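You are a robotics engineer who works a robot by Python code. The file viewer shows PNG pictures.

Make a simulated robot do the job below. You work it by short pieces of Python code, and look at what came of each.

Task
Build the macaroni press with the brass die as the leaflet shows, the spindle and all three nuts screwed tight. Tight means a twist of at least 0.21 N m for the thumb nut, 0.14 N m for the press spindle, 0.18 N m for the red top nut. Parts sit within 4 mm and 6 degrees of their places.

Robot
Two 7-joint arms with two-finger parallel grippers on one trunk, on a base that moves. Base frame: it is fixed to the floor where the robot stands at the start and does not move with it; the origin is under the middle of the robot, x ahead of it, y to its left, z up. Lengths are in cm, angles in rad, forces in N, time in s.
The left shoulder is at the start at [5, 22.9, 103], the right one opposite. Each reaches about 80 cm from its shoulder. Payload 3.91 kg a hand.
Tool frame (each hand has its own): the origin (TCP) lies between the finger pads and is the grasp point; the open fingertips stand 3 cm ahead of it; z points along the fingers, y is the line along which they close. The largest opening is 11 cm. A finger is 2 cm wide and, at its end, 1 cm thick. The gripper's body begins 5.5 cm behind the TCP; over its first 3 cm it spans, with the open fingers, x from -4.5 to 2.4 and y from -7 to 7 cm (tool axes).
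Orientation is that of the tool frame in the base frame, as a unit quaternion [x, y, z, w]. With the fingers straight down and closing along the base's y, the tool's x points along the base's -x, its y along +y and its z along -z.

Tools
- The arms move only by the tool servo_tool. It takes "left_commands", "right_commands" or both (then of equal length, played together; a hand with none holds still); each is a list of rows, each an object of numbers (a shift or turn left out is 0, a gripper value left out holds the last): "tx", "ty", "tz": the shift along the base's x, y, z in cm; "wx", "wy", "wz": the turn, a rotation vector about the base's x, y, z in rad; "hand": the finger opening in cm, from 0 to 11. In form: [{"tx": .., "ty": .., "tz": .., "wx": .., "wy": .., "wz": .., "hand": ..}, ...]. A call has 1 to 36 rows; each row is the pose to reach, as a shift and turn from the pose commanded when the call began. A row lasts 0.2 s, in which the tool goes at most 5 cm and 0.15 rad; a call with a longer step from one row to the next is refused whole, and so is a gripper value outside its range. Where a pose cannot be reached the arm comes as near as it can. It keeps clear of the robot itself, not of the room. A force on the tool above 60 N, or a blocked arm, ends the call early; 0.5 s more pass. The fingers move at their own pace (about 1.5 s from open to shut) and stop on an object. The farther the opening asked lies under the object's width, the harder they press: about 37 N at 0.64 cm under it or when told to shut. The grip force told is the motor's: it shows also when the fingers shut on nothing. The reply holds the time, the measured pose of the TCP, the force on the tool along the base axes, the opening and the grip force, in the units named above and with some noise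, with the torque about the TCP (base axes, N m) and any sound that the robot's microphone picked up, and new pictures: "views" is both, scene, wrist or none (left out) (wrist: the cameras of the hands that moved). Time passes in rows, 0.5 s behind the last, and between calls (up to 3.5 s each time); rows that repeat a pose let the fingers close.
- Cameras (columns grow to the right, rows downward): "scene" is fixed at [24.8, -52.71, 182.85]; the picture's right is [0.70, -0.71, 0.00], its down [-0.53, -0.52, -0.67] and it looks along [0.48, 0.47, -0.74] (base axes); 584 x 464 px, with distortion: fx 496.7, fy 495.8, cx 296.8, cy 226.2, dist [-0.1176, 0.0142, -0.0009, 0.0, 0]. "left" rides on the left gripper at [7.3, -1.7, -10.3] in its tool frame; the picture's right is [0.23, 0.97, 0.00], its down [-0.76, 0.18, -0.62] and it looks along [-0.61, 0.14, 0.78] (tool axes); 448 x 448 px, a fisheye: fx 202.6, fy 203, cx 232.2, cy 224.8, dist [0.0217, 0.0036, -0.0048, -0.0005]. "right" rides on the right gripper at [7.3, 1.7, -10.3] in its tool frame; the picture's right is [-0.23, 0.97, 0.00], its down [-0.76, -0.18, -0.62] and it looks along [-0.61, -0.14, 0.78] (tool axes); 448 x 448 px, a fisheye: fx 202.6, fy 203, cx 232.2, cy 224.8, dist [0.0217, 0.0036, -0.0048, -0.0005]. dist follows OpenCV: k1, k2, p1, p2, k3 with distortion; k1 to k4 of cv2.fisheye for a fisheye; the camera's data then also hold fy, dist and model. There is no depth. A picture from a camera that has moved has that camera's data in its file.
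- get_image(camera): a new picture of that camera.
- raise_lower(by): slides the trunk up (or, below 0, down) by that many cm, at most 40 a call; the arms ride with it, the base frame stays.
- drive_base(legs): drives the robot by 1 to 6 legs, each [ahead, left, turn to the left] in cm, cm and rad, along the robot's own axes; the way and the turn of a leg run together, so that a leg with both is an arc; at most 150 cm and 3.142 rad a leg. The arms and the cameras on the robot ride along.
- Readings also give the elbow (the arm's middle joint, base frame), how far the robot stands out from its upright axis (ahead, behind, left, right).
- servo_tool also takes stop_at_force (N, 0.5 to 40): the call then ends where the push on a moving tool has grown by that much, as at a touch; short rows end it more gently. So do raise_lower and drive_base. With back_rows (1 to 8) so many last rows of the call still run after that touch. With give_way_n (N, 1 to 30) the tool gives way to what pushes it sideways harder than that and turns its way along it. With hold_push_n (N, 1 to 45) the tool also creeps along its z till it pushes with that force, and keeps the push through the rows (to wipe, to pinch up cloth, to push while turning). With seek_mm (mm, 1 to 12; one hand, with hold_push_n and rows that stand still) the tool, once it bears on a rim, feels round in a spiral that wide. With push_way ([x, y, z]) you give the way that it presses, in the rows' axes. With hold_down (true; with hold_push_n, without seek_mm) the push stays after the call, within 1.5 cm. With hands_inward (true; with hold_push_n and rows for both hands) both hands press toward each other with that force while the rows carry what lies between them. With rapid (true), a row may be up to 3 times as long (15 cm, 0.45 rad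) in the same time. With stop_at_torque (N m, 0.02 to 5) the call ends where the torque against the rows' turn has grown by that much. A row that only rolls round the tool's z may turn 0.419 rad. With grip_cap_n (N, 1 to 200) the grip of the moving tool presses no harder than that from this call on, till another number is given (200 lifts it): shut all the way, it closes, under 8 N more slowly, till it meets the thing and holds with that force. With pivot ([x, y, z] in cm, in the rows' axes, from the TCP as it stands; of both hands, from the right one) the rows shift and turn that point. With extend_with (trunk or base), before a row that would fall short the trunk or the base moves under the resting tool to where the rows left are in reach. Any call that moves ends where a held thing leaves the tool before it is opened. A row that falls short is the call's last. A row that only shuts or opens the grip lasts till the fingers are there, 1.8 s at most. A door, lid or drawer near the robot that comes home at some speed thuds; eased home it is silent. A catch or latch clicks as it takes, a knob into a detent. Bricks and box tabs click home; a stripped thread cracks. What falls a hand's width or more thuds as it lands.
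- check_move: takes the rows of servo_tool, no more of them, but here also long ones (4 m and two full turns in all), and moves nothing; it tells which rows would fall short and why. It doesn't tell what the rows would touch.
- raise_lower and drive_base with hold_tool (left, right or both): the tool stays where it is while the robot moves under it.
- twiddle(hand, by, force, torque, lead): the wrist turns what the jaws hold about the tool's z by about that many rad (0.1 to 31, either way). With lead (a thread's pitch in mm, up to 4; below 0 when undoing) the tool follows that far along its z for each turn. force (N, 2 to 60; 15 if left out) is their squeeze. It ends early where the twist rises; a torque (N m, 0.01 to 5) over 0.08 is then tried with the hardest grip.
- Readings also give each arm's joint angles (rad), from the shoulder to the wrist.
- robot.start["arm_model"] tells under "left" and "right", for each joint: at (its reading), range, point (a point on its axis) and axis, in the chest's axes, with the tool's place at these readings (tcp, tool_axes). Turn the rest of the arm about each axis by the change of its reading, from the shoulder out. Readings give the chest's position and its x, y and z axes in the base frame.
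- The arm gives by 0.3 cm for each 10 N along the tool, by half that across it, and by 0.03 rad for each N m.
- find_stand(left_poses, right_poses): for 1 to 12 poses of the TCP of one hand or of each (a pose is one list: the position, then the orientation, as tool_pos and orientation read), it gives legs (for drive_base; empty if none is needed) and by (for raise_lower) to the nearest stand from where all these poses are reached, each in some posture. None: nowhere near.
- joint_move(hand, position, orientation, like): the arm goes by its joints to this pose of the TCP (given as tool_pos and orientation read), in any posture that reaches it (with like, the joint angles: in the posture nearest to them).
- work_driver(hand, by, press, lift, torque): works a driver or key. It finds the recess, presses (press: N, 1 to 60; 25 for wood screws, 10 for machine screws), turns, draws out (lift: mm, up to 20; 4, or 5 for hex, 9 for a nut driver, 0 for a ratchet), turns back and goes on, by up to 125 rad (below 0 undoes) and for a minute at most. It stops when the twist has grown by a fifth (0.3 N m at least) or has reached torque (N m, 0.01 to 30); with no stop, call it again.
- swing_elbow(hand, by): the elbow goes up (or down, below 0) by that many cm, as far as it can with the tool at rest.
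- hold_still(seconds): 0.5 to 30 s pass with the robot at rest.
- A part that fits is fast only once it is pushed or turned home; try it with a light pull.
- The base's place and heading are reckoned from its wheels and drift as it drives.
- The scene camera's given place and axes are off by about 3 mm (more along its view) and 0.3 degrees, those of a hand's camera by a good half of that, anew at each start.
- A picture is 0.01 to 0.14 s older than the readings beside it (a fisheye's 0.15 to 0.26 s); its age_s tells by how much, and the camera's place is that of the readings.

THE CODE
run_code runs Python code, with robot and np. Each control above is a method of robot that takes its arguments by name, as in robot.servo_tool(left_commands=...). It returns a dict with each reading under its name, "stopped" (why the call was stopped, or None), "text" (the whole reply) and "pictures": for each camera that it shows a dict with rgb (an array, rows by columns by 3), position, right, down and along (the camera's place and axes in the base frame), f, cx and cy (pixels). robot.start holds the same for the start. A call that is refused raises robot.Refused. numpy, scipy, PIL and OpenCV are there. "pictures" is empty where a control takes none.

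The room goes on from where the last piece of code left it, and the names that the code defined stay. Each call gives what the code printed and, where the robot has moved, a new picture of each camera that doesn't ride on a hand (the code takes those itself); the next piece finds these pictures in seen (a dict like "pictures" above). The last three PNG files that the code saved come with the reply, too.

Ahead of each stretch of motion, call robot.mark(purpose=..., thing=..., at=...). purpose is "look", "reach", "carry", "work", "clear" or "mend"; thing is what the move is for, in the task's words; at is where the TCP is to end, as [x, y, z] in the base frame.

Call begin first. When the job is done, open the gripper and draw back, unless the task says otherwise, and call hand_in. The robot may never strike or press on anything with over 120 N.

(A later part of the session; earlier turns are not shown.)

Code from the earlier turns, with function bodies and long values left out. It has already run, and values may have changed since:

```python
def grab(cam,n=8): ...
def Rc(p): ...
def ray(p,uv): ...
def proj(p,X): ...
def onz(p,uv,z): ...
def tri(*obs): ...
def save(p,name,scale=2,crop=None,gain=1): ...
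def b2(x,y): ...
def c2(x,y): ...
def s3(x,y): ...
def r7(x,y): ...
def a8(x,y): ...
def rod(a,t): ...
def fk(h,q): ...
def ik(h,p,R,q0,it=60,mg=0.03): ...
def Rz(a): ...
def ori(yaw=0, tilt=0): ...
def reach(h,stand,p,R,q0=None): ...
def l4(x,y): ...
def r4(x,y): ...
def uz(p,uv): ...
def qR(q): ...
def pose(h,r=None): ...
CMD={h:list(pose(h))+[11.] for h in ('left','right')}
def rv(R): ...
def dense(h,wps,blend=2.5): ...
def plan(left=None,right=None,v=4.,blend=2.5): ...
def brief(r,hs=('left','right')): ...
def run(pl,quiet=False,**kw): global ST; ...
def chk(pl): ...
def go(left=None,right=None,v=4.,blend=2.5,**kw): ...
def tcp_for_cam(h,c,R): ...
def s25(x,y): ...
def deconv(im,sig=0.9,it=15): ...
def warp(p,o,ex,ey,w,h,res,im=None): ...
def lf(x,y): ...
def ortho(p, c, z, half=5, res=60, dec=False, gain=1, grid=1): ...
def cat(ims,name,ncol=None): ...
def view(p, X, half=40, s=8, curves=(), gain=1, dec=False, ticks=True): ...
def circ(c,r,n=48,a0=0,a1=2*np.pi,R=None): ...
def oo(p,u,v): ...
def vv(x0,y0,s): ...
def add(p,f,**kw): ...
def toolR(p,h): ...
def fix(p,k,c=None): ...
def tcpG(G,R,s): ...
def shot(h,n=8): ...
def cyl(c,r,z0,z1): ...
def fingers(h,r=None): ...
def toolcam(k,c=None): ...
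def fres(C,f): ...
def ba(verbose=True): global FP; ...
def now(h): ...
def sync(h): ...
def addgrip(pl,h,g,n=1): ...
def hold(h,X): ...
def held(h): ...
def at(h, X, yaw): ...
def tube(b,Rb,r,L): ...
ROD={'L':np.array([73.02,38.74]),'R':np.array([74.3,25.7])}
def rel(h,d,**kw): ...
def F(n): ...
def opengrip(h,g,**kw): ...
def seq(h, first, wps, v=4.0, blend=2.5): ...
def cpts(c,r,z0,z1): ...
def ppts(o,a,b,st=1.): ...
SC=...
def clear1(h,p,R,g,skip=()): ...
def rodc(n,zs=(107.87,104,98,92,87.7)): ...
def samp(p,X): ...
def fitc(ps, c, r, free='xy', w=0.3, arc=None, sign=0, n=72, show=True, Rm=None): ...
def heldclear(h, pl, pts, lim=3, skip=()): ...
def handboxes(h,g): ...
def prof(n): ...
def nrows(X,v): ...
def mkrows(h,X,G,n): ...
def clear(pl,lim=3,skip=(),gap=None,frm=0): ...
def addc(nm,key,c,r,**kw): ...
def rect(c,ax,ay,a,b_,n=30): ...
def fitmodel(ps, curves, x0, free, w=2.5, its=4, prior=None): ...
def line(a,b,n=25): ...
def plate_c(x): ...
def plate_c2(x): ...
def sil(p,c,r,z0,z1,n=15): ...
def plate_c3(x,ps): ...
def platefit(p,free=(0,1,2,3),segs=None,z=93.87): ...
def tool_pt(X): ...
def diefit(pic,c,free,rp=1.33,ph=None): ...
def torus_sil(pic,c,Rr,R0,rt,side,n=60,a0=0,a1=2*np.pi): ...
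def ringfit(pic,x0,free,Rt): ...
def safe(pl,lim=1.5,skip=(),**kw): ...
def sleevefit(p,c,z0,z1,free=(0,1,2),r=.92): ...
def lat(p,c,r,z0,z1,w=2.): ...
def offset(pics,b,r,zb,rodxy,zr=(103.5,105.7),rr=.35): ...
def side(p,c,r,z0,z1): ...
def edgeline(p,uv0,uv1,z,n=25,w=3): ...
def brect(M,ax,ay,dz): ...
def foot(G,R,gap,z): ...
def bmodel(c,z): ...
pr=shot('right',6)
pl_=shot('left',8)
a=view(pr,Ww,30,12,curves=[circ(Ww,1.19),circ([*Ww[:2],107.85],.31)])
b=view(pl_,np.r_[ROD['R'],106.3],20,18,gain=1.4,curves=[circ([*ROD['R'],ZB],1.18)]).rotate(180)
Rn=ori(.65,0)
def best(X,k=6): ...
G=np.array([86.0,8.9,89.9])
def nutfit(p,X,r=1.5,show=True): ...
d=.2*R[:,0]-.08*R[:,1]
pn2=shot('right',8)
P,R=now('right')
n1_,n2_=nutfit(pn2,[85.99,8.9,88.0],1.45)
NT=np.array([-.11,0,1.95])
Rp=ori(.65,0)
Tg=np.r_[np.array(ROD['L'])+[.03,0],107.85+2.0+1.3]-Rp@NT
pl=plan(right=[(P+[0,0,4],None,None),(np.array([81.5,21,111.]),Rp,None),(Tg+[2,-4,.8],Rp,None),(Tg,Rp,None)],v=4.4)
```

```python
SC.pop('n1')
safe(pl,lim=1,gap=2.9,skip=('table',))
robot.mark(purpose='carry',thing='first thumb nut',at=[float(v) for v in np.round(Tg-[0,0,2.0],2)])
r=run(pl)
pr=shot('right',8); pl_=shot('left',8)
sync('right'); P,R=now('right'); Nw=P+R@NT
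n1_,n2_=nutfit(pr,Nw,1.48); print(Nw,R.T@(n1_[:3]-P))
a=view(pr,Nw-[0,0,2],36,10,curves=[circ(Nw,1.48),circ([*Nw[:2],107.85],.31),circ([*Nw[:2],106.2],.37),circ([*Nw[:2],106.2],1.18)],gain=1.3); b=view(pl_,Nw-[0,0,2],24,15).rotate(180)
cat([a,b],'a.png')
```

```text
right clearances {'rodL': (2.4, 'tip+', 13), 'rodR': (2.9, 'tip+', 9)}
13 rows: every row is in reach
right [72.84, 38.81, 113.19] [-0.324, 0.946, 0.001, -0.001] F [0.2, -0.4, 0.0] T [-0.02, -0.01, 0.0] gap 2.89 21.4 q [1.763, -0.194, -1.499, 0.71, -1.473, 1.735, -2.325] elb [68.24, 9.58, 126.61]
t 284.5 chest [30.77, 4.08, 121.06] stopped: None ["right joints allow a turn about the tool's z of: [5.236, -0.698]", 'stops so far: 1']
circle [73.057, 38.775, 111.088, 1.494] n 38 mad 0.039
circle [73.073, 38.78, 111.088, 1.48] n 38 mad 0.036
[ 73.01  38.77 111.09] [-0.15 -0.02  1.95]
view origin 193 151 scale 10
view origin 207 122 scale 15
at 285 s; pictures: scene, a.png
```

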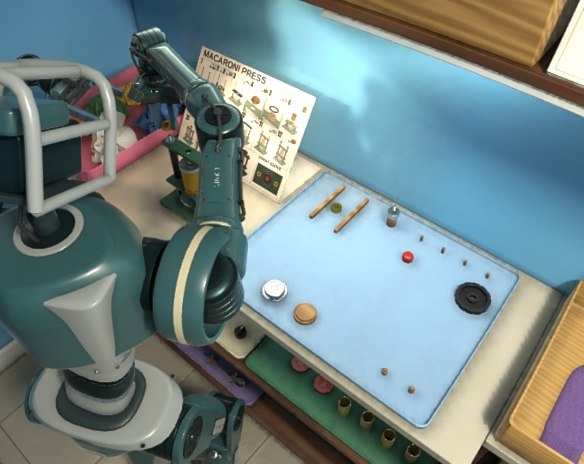

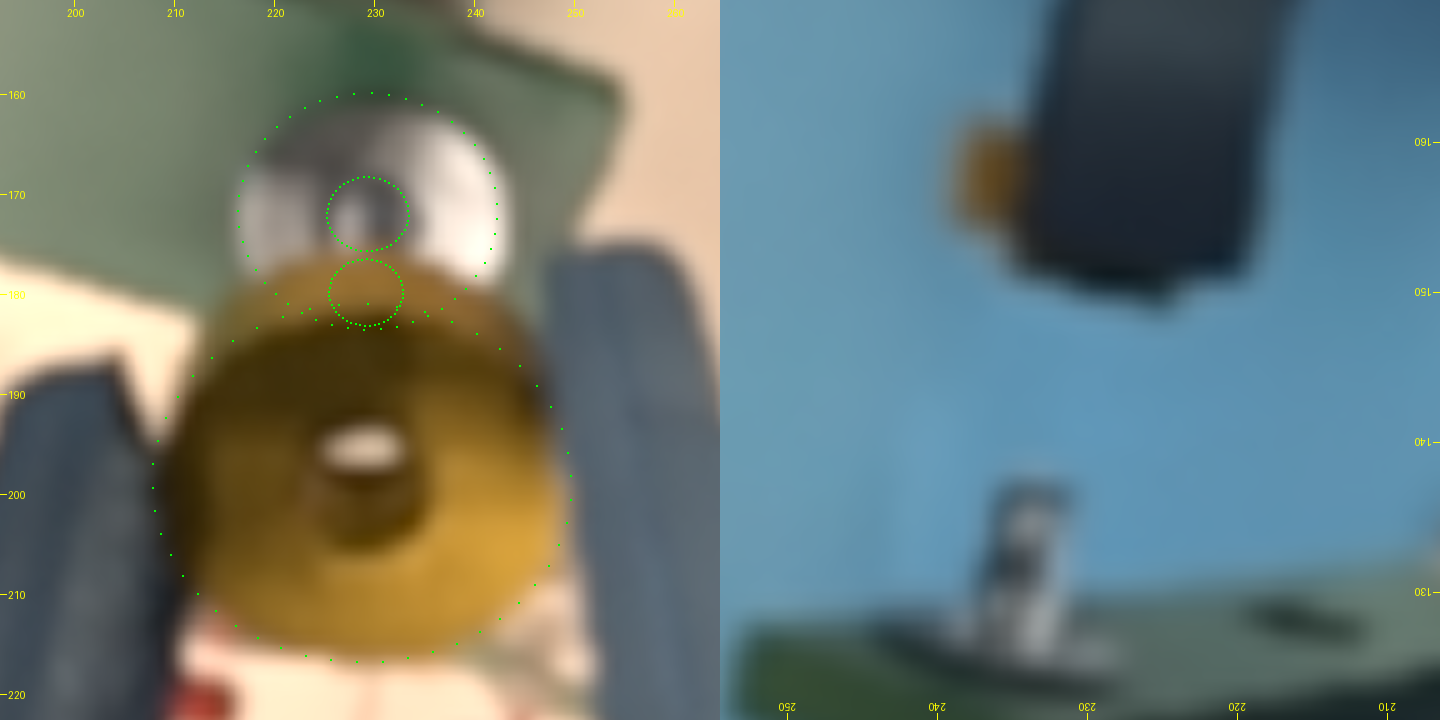

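```python
wf=fitc(pr,[*Nw[:2],106.2],1.18,'xyr',w=.2,arc=[(-110,110)]); print('washer-nut in tool',R.T@(wf[:3]-Nw))
cv=side(pl_,Nw[:2],.32,106.2,107.85)+side(pl_,Nw[:2],1.48,Nw[2]-1.0,Nw[2])+[circ([*Nw[:2],106.2],1.18),circ(Nw-[0,0,1.3],.9)]+foot(P,R,2.9,P[2]-2.9)
view(pl_,Nw-[0,0,2.3],22,22,curves=cv,gain=1.5).rotate(180).save('a.png')
print(pl_['position'], R[:,0])
```

```text
circle [73.134, 38.864, 106.2, 1.23] n 39 mad 0.022
washer-nut in tool [-0.15  0.    4.89]
view origin 210 122 scale 22
[ 56.19  62.96 112.01] [-0.79 -0.61 -0.  ]
at 285 s; pictures: a.png
```

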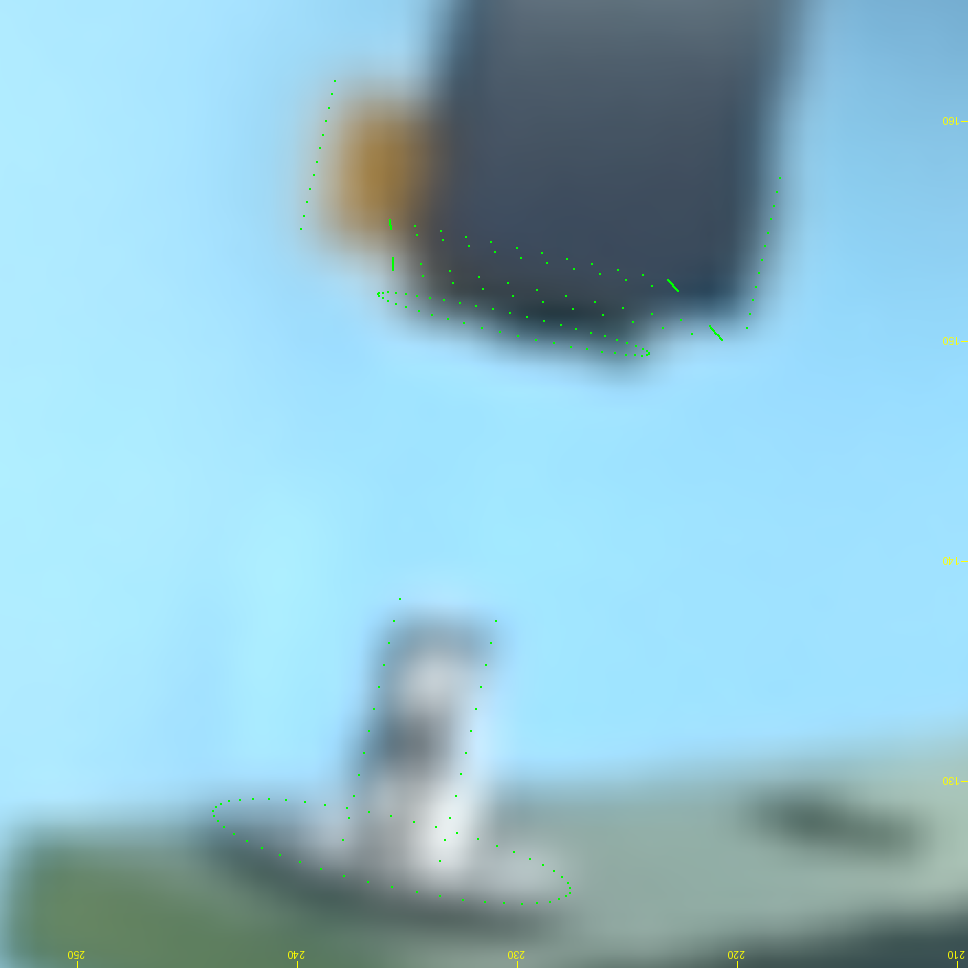

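```python
d=-.06*R[:,0]; d[2]=0
r=run(plan(right=[rel('right',d+[0,0,-1.2]),rel('right',d+[0,0,-2.8])],v=.4,blend=0),stop_at_force=3.5)
pr=shot('right',8); pl_=shot('left',8)
sync('right'); P,R=now('right'); Nw=P+R@NT; print(P,Nw)
wf=fitc(pr,[*Nw[:2],106.2],1.2,'xy',w=.2,arc=[(-60,60)]); print('washer-nut in tool',R.T@(wf[:3]-Nw))
cv=side(pl_,Nw[:2],.32,106.2,107.85)+side(pl_,Nw[:2],1.48,Nw[2]-1.0,Nw[2])+[circ([*Nw[:2],106.2],1.18),circ(Nw-[0,0,1.3],.9)]
a=view(pr,Nw-[0,0,1],36,10,curves=[circ(Nw,1.48),circ([*Nw[:2],107.85],.31),circ([*Nw[:2],106.2],1.18)],gain=1.3); b=view(pl_,Nw-[0,0,1.3],18,20,curves=cv,gain=1.4).rotate(180)
cat([a,b],'a.png')
```

```text
right [72.83, 38.84, 110.12] [-0.324, 0.946, 0.001, -0.001] F [0.5, -1.3, -0.2] T [0.0, -0.04, -0.02] gap 2.89 20.8 q [1.714, -0.173, -1.52, 0.761, -1.491, 1.689, -2.3] elb [68.67, 9.35, 125.6]
t 286.7 chest [30.78, 4.07, 121.06] stopped: None ["right joints allow a turn about the tool's z of: [5.236, -0.698]", 'stops so far: 1']
[ 72.87  38.71 110.22] [ 72.96  38.77 108.27]
circle [73.078, 38.944, 106.2, 1.2] n 24 mad 0.052
washer-nut in tool [-0.2   0.06  2.07]
view origin 193 157 scale 10
view origin 216 114 scale 20
at 287 s; pictures: scene, a.png
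```

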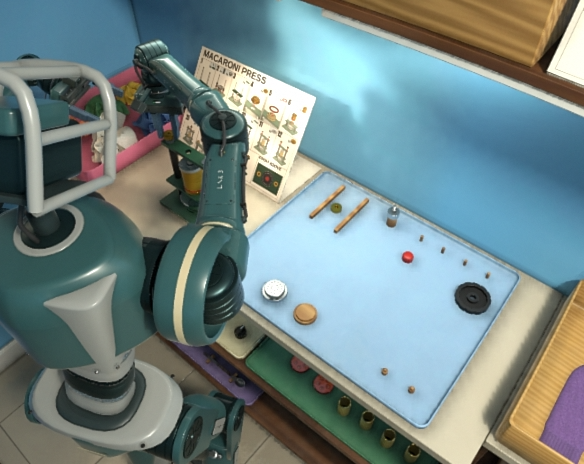

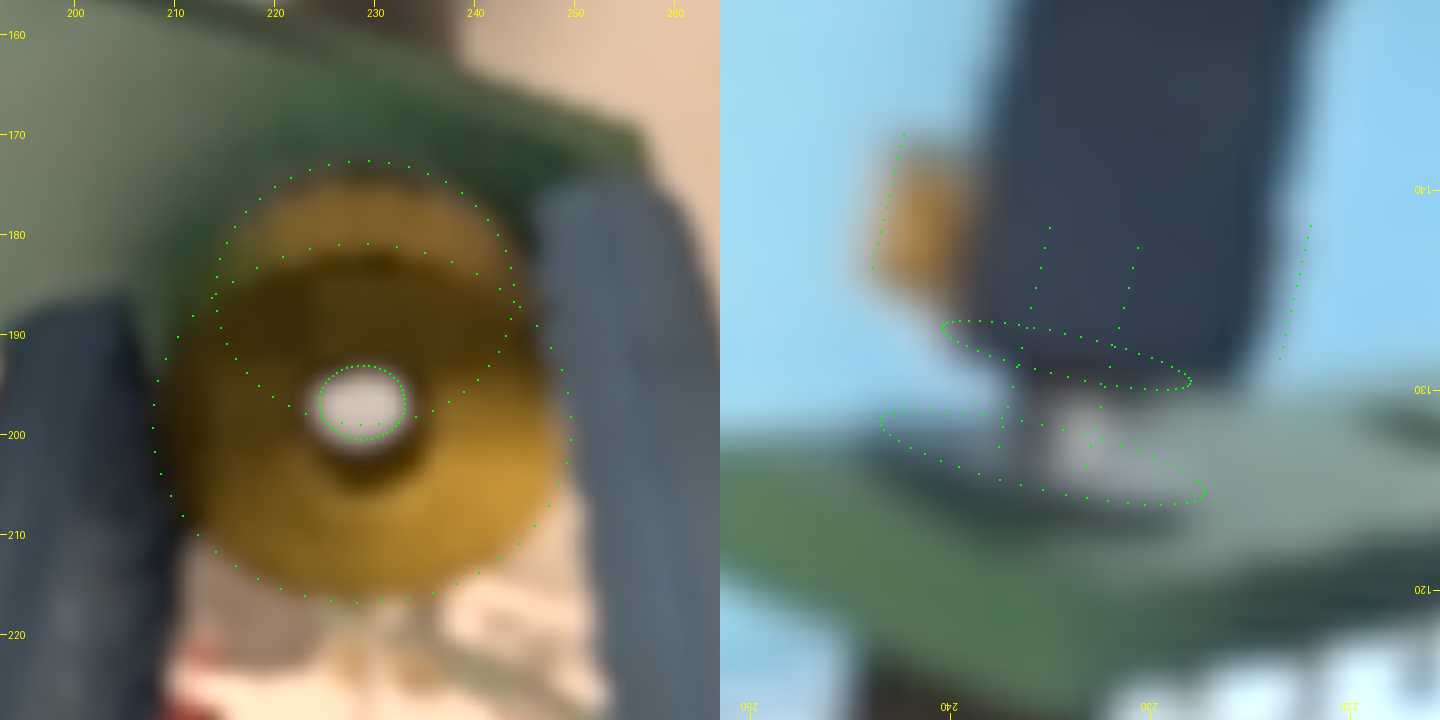

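```python
r=run(plan(right=[rel('right',[0,0,-1.0])],v=.15,blend=0),stop_at_force=3.5)
pr=shot('right',8); pl_=shot('left',8)
sync('right'); P,R=now('right'); Nw=P+R@NT; print(P,Nw)
cv=side(pl_,Nw[:2],.32,106.2,107.85)+side(pl_,Nw[:2],1.48,Nw[2]-1.0,Nw[2])+[circ([*Nw[:2],106.2],1.18),circ(Nw-[0,0,1.3],.9)]
a=view(pr,Nw-[0,0,1],36,10,curves=[circ(Nw,1.48),circ([*Nw[:2],107.85],.31),circ([*Nw[:2],106.2],1.18)],gain=1.3); b=view(pl_,Nw-[0,0,1.3],18,20,curves=cv,gain=1.4).rotate(180)
cat([a,b],'a.png')
```

```text
right [72.83, 38.7, 110.04] [-0.324, 0.946, 0.0, 0.0] F [1.1, -1.8, 0.7] T [-0.06, -0.01, 0.01] gap 2.89 21.4 q [1.712, -0.173, -1.522, 0.764, -1.492, 1.688, -2.299] elb [68.41, 9.2, 125.5]
t 288.2 chest [30.79, 4.04, 121.06] stopped: stopped in row 5 (right hand): the force on the tool changed by as much as was asked; the commanded pose now lies on the row's line, as far along as the tool got ["right joints allow a turn about the tool's z of: [5.236, -0.698]", 'stops so far: 1', "stopped in row 5 (right hand): the force on the tool changed by as much as was asked; the commanded pose now lies on the row's line, as far along as the tool got"]
[ 72.97  38.65 110.1 ] [ 73.06  38.72 108.15]
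view origin 193 157 scale 10
view origin 217 113 scale 20
at 288 s; pictures: scene, a.png
```

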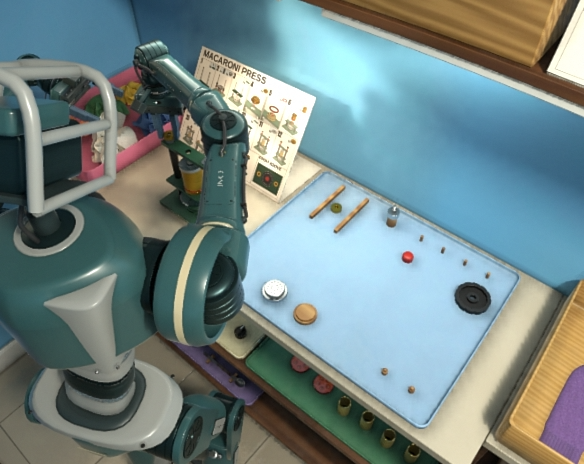

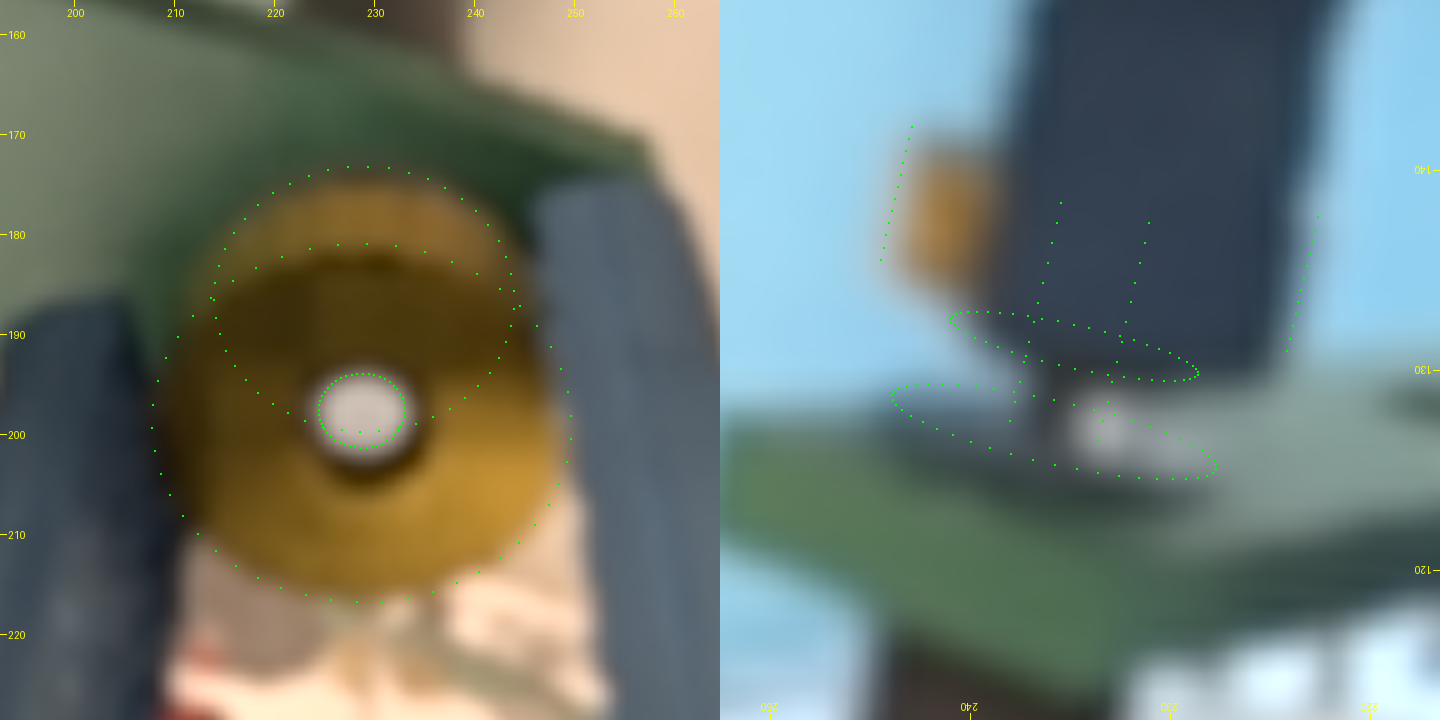

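```python
robot.mark(purpose='work',thing='first thumb nut',at=[72.97,38.7,109.4])
pv=R@NT; z0=P[2]
rows=[dict(wz=-float(a)) for a in np.linspace(0,4.9,14)[1:]]
try:
    r=robot.servo_tool(right_commands=rows,pivot=[float(v) for v in pv],hold_push_n=4,stop_at_torque=.15)
    ST=r; print(r['text'])
except robot.Refused as e: print('refused',e)
```

```text
time_s: 291.5
left_tool_pos: [63.99, 53.25, 114.92]
left_orientation: [0.405, 0.723, -0.275, 0.487]
left_wrist_force: [-0.1, -0.2, 0.1]
left_ft_torque: [0.03, -0.02, -0.02]
left_finger_gap: 11.01
left_finger_force: 0.1
left_joint angles: [1.33, 0.913, -1.117, 1.183, 2.487, -1.454, -1.321]
left_elbow: [27.7, 56.81, 116.93]
right_tool_pos: [73.07, 38.68, 109.97]
right_orientation: [0.849, -0.528, 0.002, 0.001]
right_wrist_force: [1.7, -0.9, 2.3]
right_ft_torque: [0.05, 0.0, 0.03]
right_finger_gap: 2.89
right_finger_force: 21.3
right_joint angles: [1.756, -0.175, -1.63, 0.756, -1.381, 1.644, 2.601]
right_elbow: [68.4, 9.16, 126.15]
right joints allow a turn about the tool's z of: [0.349, -5.585]
trunk travel left (down, up): [-43.0, 7.3]
robot x, y, heading: [31.24, 3.97, 0.556]
stands out: [61.2, 29.5, 53.0, 29.5]
chest position: [30.78, 4.03, 121.06]
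chest axes: [[0.8485, 0.5291, 0.0001], [-0.5291, 0.8485, 0.0004], [0.0001, -0.0004, 1.0]]
stops so far: 1
at 291 s; pictures: scene
```

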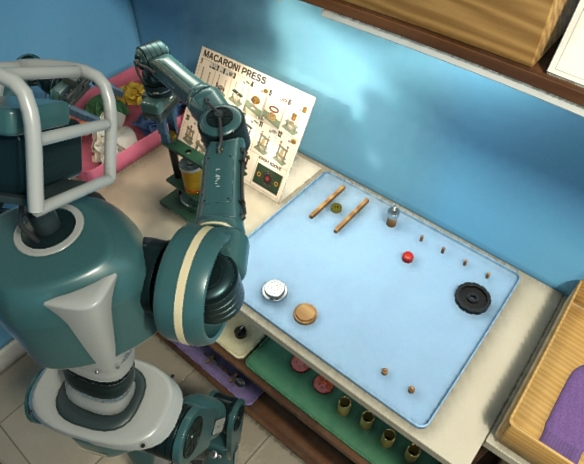

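```python
pr_old=pr; pl_old=pl_
pr=shot('right',8); pl_=shot('left',8)
sync('right'); P,R=now('right'); Nw=P+R@NT; print(P,Nw)
uv=np.array(proj(pr,Nw)).ravel()
a=view(pr_old,uv,14,24,gain=1.3); b=view(pr,uv,14,24,gain=1.3)
X=np.r_[ROD['L'],107]
uvl=np.array(proj(pl_,X)).ravel()
c=view(pl_old,uvl,21,16,gain=1.4).rotate(180); d_=view(pl_,uvl,21,16,gain=1.4).rotate(180)
cat([a,b,c,d_],'a.png',2)
```

```text
[ 72.96  38.67 109.97] [ 72.91  38.77 108.02]
view origin 215 186 scale 24
view origin 215 186 scale 24
view origin 213 111 scale 16
view origin 213 111 scale 16
at 291 s; pictures: a.png
```

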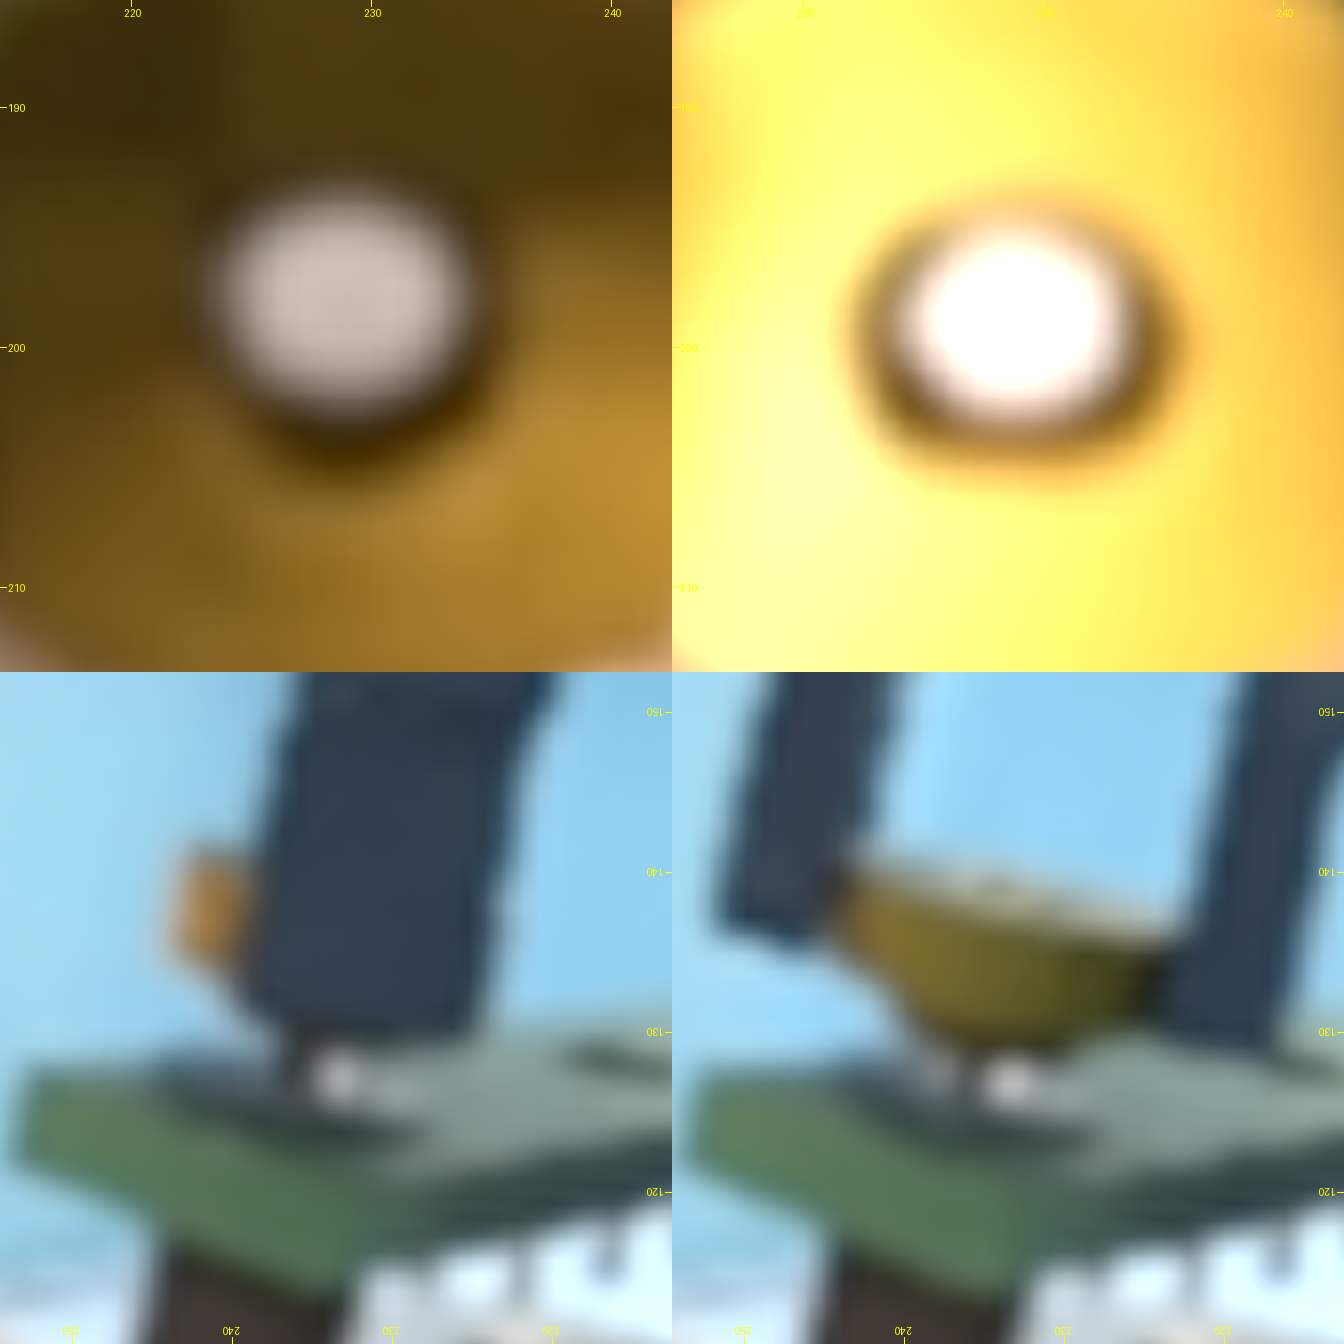

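```python
tp=onz(pr,(228.9,199.0),107.85); d=tp-P; d[2]=0; print(d,R.T@d)
d=R@np.array([-.11,0,0]); d[2]=0
rows=[dict(hand=3.7)]+[dict(wz=float(a),tx=d[0]*a/2.8,ty=d[1]*a/2.8) for a in np.linspace(0,2.8,8)[1:]]
try:
    r=robot.servo_tool(right_commands=rows); ST=r
    print(r['right_tool_pos'],r['stopped'])
    r=robot.twiddle(hand='right',by=31,force=15,torque=.3,lead=1.5); ST=r; print(r['text'])
except robot.Refused as e: print('refused',e)
```

```text
[-0.06  0.13  0.  ] [-0.14 -0.   -0.  ]
[72.84, 38.79, 109.85] None
time_s: 352.5
left_tool_pos: [63.98, 53.28, 114.9]
left_orientation: [0.405, 0.724, -0.275, 0.487]
left_wrist_force: [0.4, -0.1, -0.1]
left_mean force: [-0.1, -0.08, 0.14]
left_ft_torque: [-0.02, -0.05, -0.01]
left_finger_gap: 11.01
left_finger_force: 0.1
left_joint angles: [1.33, 0.913, -1.117, 1.183, 2.487, -1.454, -1.321]
left_elbow: [27.7, 56.81, 116.93]
right_tool_pos: [73.07, 38.94, 109.31]
right_orientation: [0.855, -0.519, 0.002, 0.006]
right_wrist_force: [-0.2, 0.2, 0.2]
right_mean force: [-0.28, -0.15, -0.01]
right_ft_torque: [0.0, 0.06, -0.01]
right_finger_gap: 4.46
right_finger_force: 0.1
right_joint angles: [1.742, -0.19, -1.63, 0.726, -1.391, 1.648, 2.567]
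right_elbow: [68.17, 9.5, 125.76]
trunk travel left (down, up): [-43.0, 7.3]
robot x, y, heading: [31.25, 3.97, 0.556]
stands out: [61.2, 29.5, 53.1, 29.5]
chest position: [30.78, 4.07, 121.06]
chest axes: [[0.8486, 0.5291, 0.0], [-0.5291, 0.8486, 0.0], [0.0, 0.0, 1.0]]
stops so far: 1
fingers rolled: 18.5
strokes: 7
at 353 s; pictures: scene
```

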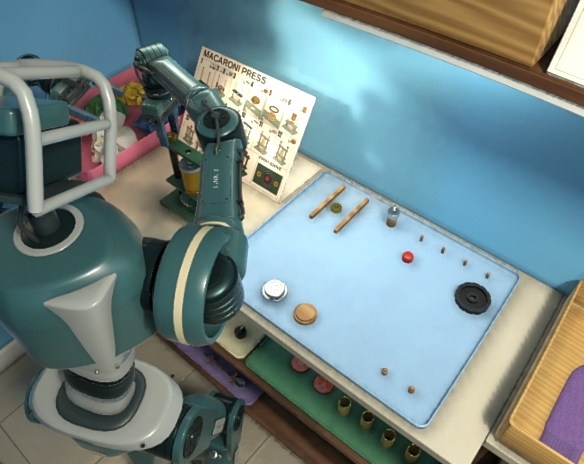

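```python
print({k:v for k,v in r.items() if k not in('text','pictures') and not k.startswith('left')})
pr=shot('right',8); pl_=shot('left',8)
sync('right'); P,R=now('right'); CMD['right'][2]=4.46; print(P)
a=view(pr,np.r_[ROD['L'],107],42,8,gain=1.0)
d_=view(pl_,uvl,21,16,gain=1.4).rotate(180)
cat([a,d_],'a.png',2)
```

```text
{'stopped': None, 'time_s': 352.5, 'right_tool_pos': [73.07, 38.94, 109.31], 'right_orientation': [0.855, -0.519, 0.002, 0.006], 'right_wrist_force': [-0.2, 0.2, 0.2], 'right_mean force': [-0.28, -0.15, -0.01], 'right_ft_torque': [0.0, 0.06, -0.01], 'right_finger_gap': 4.46, 'right_finger_force': 0.1, 'right_joint angles': [1.742, -0.19, -1.63, 0.726, -1.391, 1.648, 2.567], 'right_elbow': [68.17, 9.5, 125.76], 'trunk travel left (down, up)': [-43.0, 7.3], 'robot x, y, heading': [31.25, 3.97, 0.556], 'stands out': [61.2, 29.5, 53.1, 29.5], 'chest position': [30.78, 4.07, 121.06], 'chest axes': [[0.8486, 0.5291, 0.0], [-0.5291, 0.8486, 0.0], [0.0, 0.0, 1.0]], 'stops so far': 1, 'fingers rolled': 18.5, 'strokes': 7}
[ 73.12  38.89 109.27]
view origin 189 153 scale 8
view origin 213 111 scale 16
at 353 s; pictures: a.png
```

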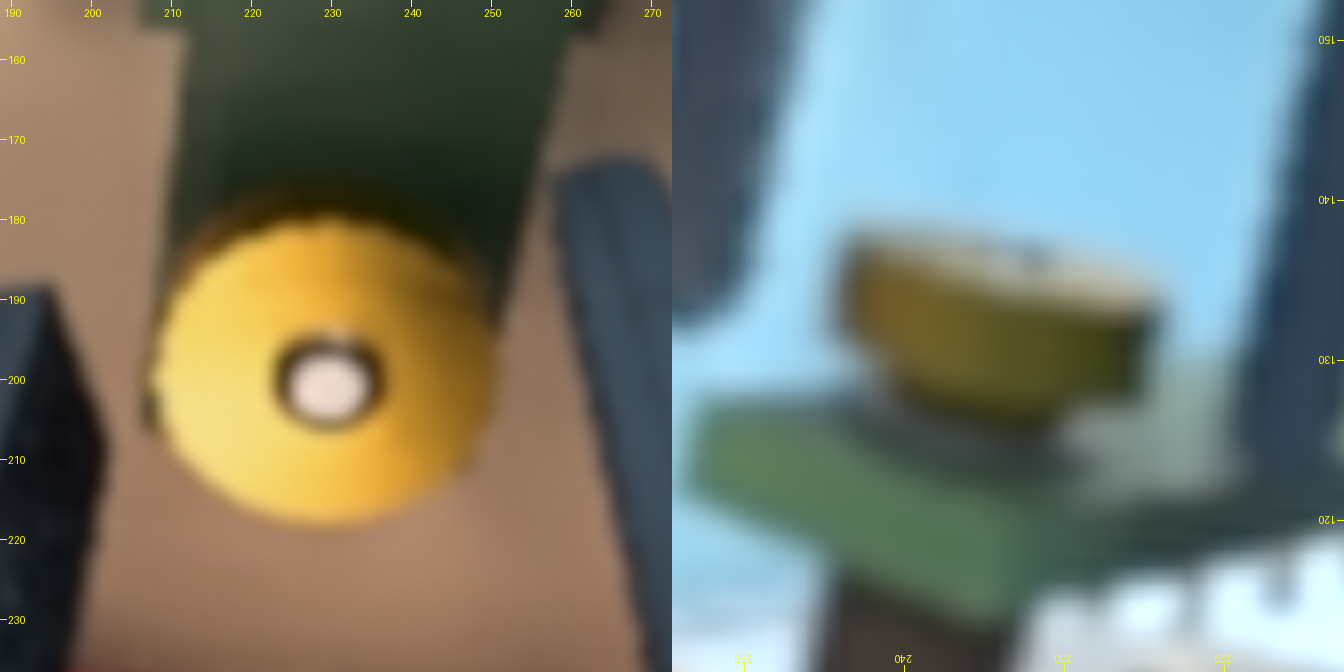

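```python
r=robot.twiddle(hand='right',by=14,force=15,torque=.3,lead=1.5); ST=r
print('\n'.join(l for l in r['text'].split('\n') if not l.startswith(('left','chest','stands','trunk'))))
pr=shot('right',8); pl_=shot('left',8)
sync('right'); P,R=now('right'); CMD['right'][2]=r['right_finger_gap']; print(P)
a=view(pr,np.r_[ROD['L'],107],42,8,gain=1.0)
d_=view(pl_,uvl,21,16,gain=1.4).rotate(180)
cat([a,d_],'a.png',2)
```

```text
time_s: 377.1
right_tool_pos: [72.89, 38.9, 109.32]
right_orientation: [0.96, -0.278, 0.003, 0.004]
right_wrist_force: [0.0, -0.4, 0.6]
right_mean force: [-0.04, 0.32, -0.09]
right_ft_torque: [-0.01, 0.01, 0.0]
right_finger_gap: 4.42
right_finger_force: 0.1
right_joint angles: [1.737, -0.182, -1.618, 0.75, -1.408, 1.646, 2.056]
right_elbow: [68.31, 9.32, 125.93]
robot x, y, heading: [31.25, 3.97, 0.556]
stops so far: 1
fingers rolled: 2.775
strokes: 3
stopped: the twist at the wrist rose to the torque asked for
[ 72.89  38.73 109.32]
view origin 186 153 scale 8
view origin 213 111 scale 16
at 377 s; pictures: scene, a.png
```

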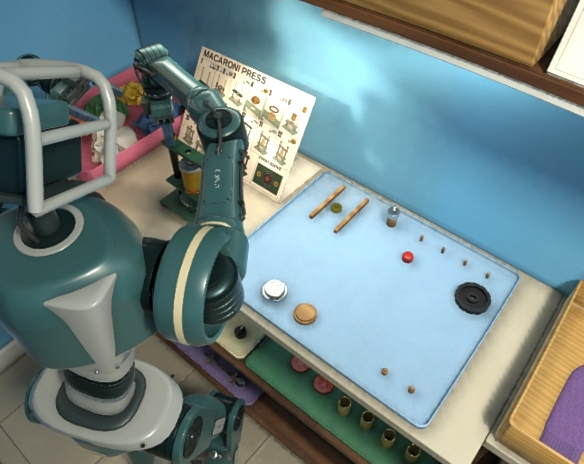

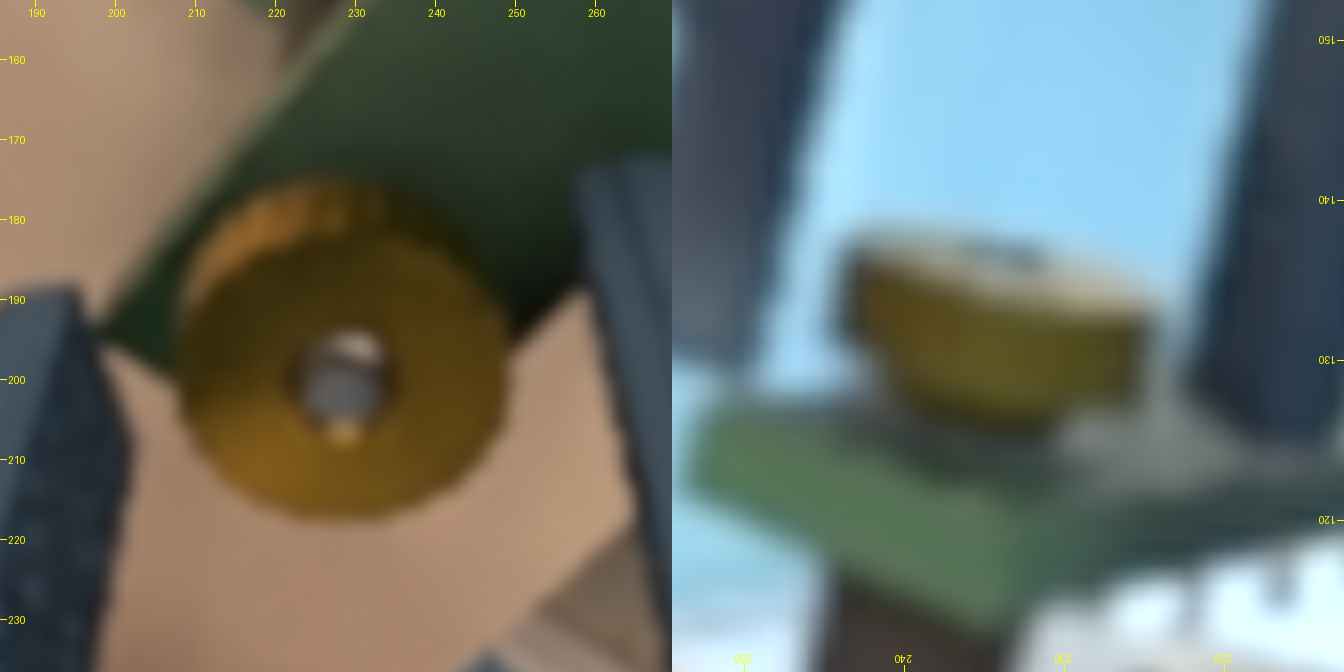

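```python
SC['nutL']=cpts(ROD['L'],1.5,106.2,107.6)
P,R,_=CMD['right']
Rn=ori(-1.48,0)
wps=[(P+[0,0,3.2],None,None),(np.array([80,22,113.]),ori(-2.8,0),None),(np.array([92,6,103.]),ori(-1.8,0),None),(np.array([98.78,5.14,94.]),Rn,4.4)]
pl=plan(right=wps,v=4.4)
safe(pl,lim=.5)
robot.mark(purpose='reach',thing='second thumb nut',at=[98.78,5.14,89.9])
r=run(pl)
pn=shot('right',8); sync('right'); P,R=now('right')
n1_,n2_=nutfit(pn,[98.78,5.14,88.0],1.48); print(P, R.T@(n2_[:3]-P))
view(pn,[98.78,5.14,87.6],60,8,curves=[circ(n2_[:3],1.48)]+foot(np.r_[n2_[:2],0],R,4.0,87.6)).save('a.png')
```

```text
right clearances {'nutL': (0.6, 'tip-', 1), 'bridge': (0.8, 'tip-', 1), 'rodL': (1.6, 'tip-', 2), 'lgL': (2.2, 'tip-', 1), 'rodR': (2.3, 'tip+', 6), 'n2': (2.9, 'tip-', 20)}
20 rows: every row is in reach
right [98.89, 5.17, 93.71] [0.675, 0.738, 0.003, -0.001] F [-0.7, -0.5, -0.3] T [-0.02, -0.03, 0.02] gap 4.42 0.1 q [1.428, 0.721, -1.593, 1.014, -1.599, 1.412, -0.806] elb [78.11, -15.86, 117.27]
t 381.6 chest [30.77, 4.05, 121.07] stopped: None ["right joints allow a turn about the tool's z of: [3.665, -2.094]", 'stops so far: 1']
circle [98.838, 4.937, 88.0, 1.513] n 38 mad 0.014
circle [98.821, 4.886, 88.0, 1.48] n 38 mad 0.018
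[98.92  4.81 93.81] [ 0.07 -0.09  5.81]
view origin 167 111 scale 8
at 382 s; pictures: scene, a.png
```

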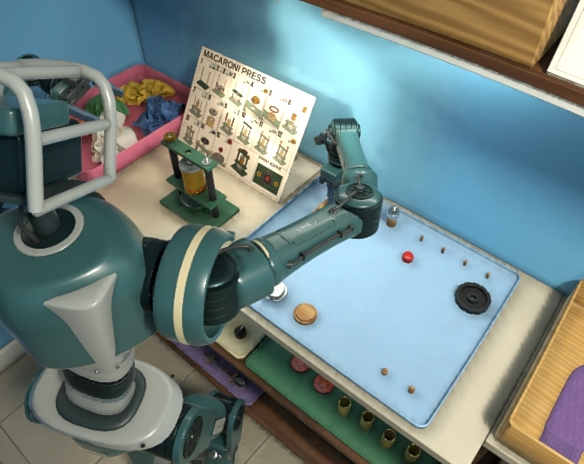

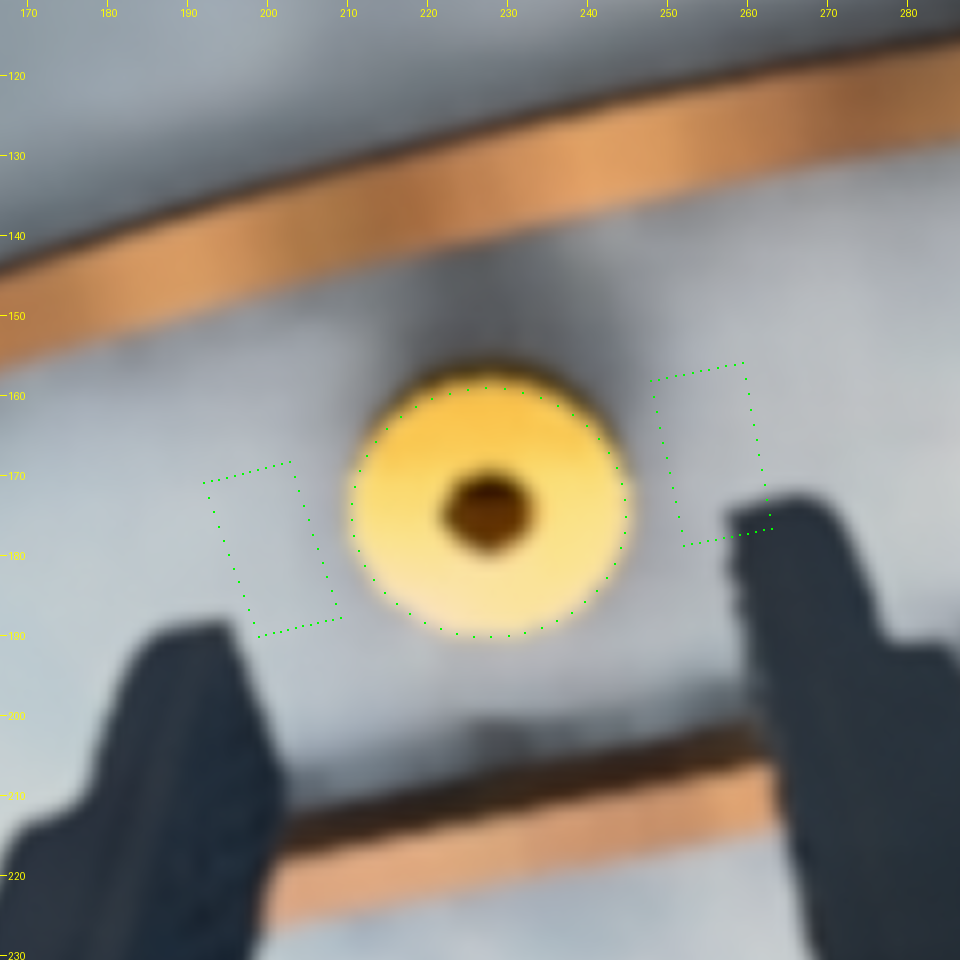

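```python
G=np.array([98.84,4.92,89.95])
r=run(plan(right=[(G+[0,0,1],Rn,4.0),(G,Rn,4.0)],v=1.5,blend=0),stop_at_force=5)
r=run({'right_commands':[dict(hand=0)]},grip_cap_n=25)
pn2=shot('right',8); sync('right'); P,R=now('right')
n1_,n2_=nutfit(pn2,[98.84,4.95,88.0],1.5); print(P, R.T@(n1_[:3]-P), R.T@(n2_[:3]-P))
view(pn2,n2_[:3],35,11,curves=[circ(n1_[:3],n1_[3]),circ(n1_[:3],.45)],gain=1.0).save('a.png')
```

```text
right [98.82, 5.25, 89.98] [0.674, 0.739, 0.003, -0.001] F [-0.4, -0.5, 0.2] T [0.04, -0.01, -0.01] gap 3.98 0.1 q [1.361, 0.689, -1.599, 0.962, -1.609, 1.342, -0.827] elb [77.68, -15.09, 115.79]
t 383.6 chest [30.77, 4.07, 121.06] stopped: None ["right joints allow a turn about the tool's z of: [3.84, -2.094]", 'stops so far: 1']
right [98.96, 5.26, 90.04] [0.674, 0.739, 0.003, -0.001] F [0.2, -0.1, -0.2] T [0.0, -0.01, -0.04] gap 2.85 22.2 q [1.363, 0.689, -1.599, 0.96, -1.609, 1.344, -0.829] elb [77.76, -15.21, 115.58]
t 384.6 chest [30.78, 4.07, 121.06] stopped: None ['left_mean force: [0.07, -0.03, 0.22]', 'right_mean force: [-0.17, -0.03, 0.35]', "right joints allow a turn about the tool's z of: [3.84, -2.094]", 'stops so far: 1']
circle [98.919, 5.057, 88.0, 1.472] n 38 mad 0.019
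circle [98.929, 5.091, 88.0, 1.5] n 38 mad 0.02
[98.94  5.09 90.11] [-0.04 -0.02  2.11] [-0.01 -0.01  2.11]
view origin 193 163 scale 11
at 385 s; pictures: scene, a.png
```

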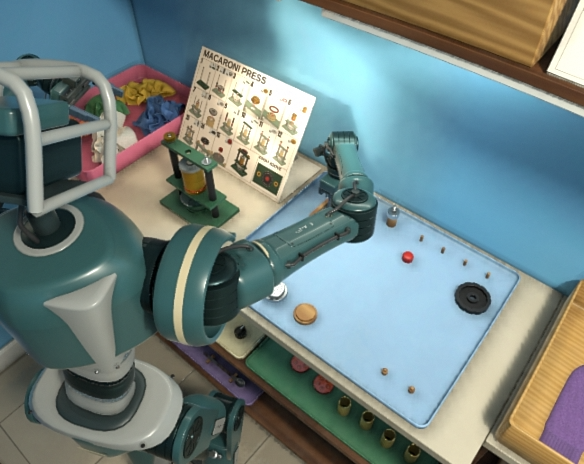

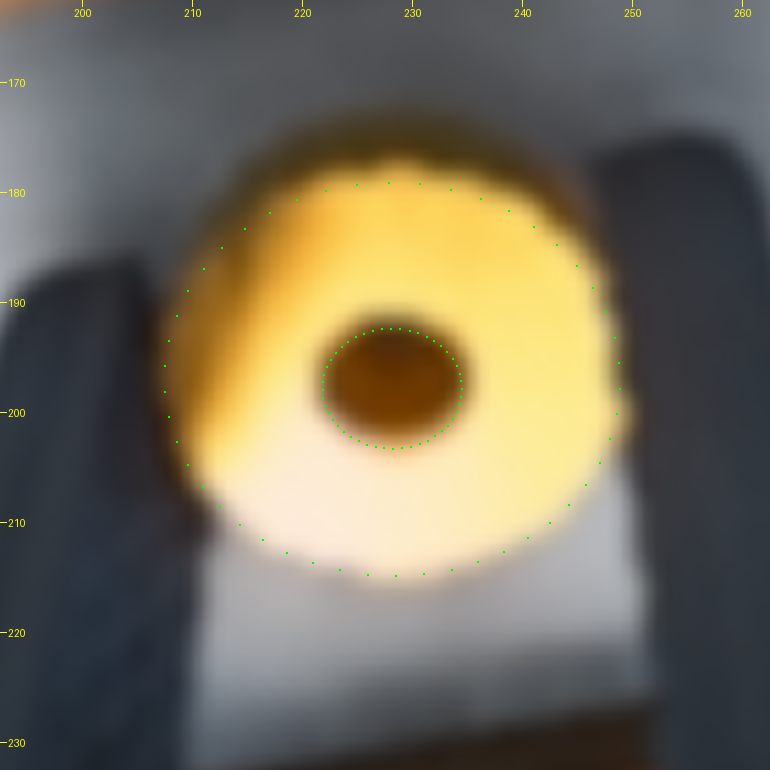

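```python
SC.pop('n2')
NT=np.array([.03,-.01,2.07])
Rp=ori(.65,0)
Tg=np.r_[np.array(ROD['R'])+[.04,0],107.85+1.8+1.3]-Rp@NT; print(Tg)
pl=plan(right=[(P+[0,0,4],None,None),(np.array([86,13,108.]),ori(-.4,0),None),(Tg+[2.5,-3,.8],Rp,None),(Tg,Rp,None)],v=4.4)
safe(pl,lim=1,gap=2.9,skip=('table',))
robot.mark(purpose='carry',thing='second thumb nut',at=[float(v) for v in np.round(Tg-[0,0,2.9],2)])
r=run(pl)
pr=shot('right',8); pl_=shot('left',8)
sync('right'); P,R=now('right'); Nw=P+R@NT
wf=fitc(pr,[*Nw[:2],106.2],1.2,'xy',w=.25,arc=[(-110,110)]); print('washer-nut in tool',R.T@(wf[:3]-Nw))
cv=side(pl_,Nw[:2],.32,106.2,107.85)+side(pl_,Nw[:2],1.48,Nw[2]-1.0,Nw[2])+[circ([*Nw[:2],106.2],1.18),circ(Nw-[0,0,1.3],.9)]+foot(P,R,2.9,P[2]-2.9)
a=view(pr,Nw-[0,0,2],36,11,curves=[circ(Nw,1.48),circ([*Nw[:2],107.85],.31),circ([*Nw[:2],106.2],.37),circ([*Nw[:2],106.2],1.18)],gain=1.1); b=view(pl_,Nw-[0,0,2.3],18,22,curves=cv,gain=1.4).rotate(180)
cat([a,b],'a.png')
```

```text
[ 74.26  25.63 113.02]
right clearances {'stick2': (1.7, 'tip+', 1), 'rodR': (2.3, 'tip+', 20), 'leaflet': (2.5, 'cam', 3)}
20 rows: every row is in reach
right [73.9, 25.98, 112.89] [-0.318, 0.948, 0.001, 0.004] F [0.2, 0.6, 0.3] T [0.01, 0.02, 0.0] gap 2.85 21.3 q [1.74, 0.309, -1.464, 1.456, -1.433, 1.744, -2.063] elb [76.46, -3.46, 126.52]
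t 388.9 chest [30.86, 4.09, 121.13] stopped: None ["right joints allow a turn about the tool's z of: [5.585, -0.873]", 'stops so far: 1']
circle [74.132, 25.712, 106.2, 1.2] n 34 mad 0.021
washer-nut in tool [ 0.01 -0.15  4.67]
view origin 193 148 scale 11
view origin 180 124 scale 22
at 389 s; pictures: scene, a.png
```

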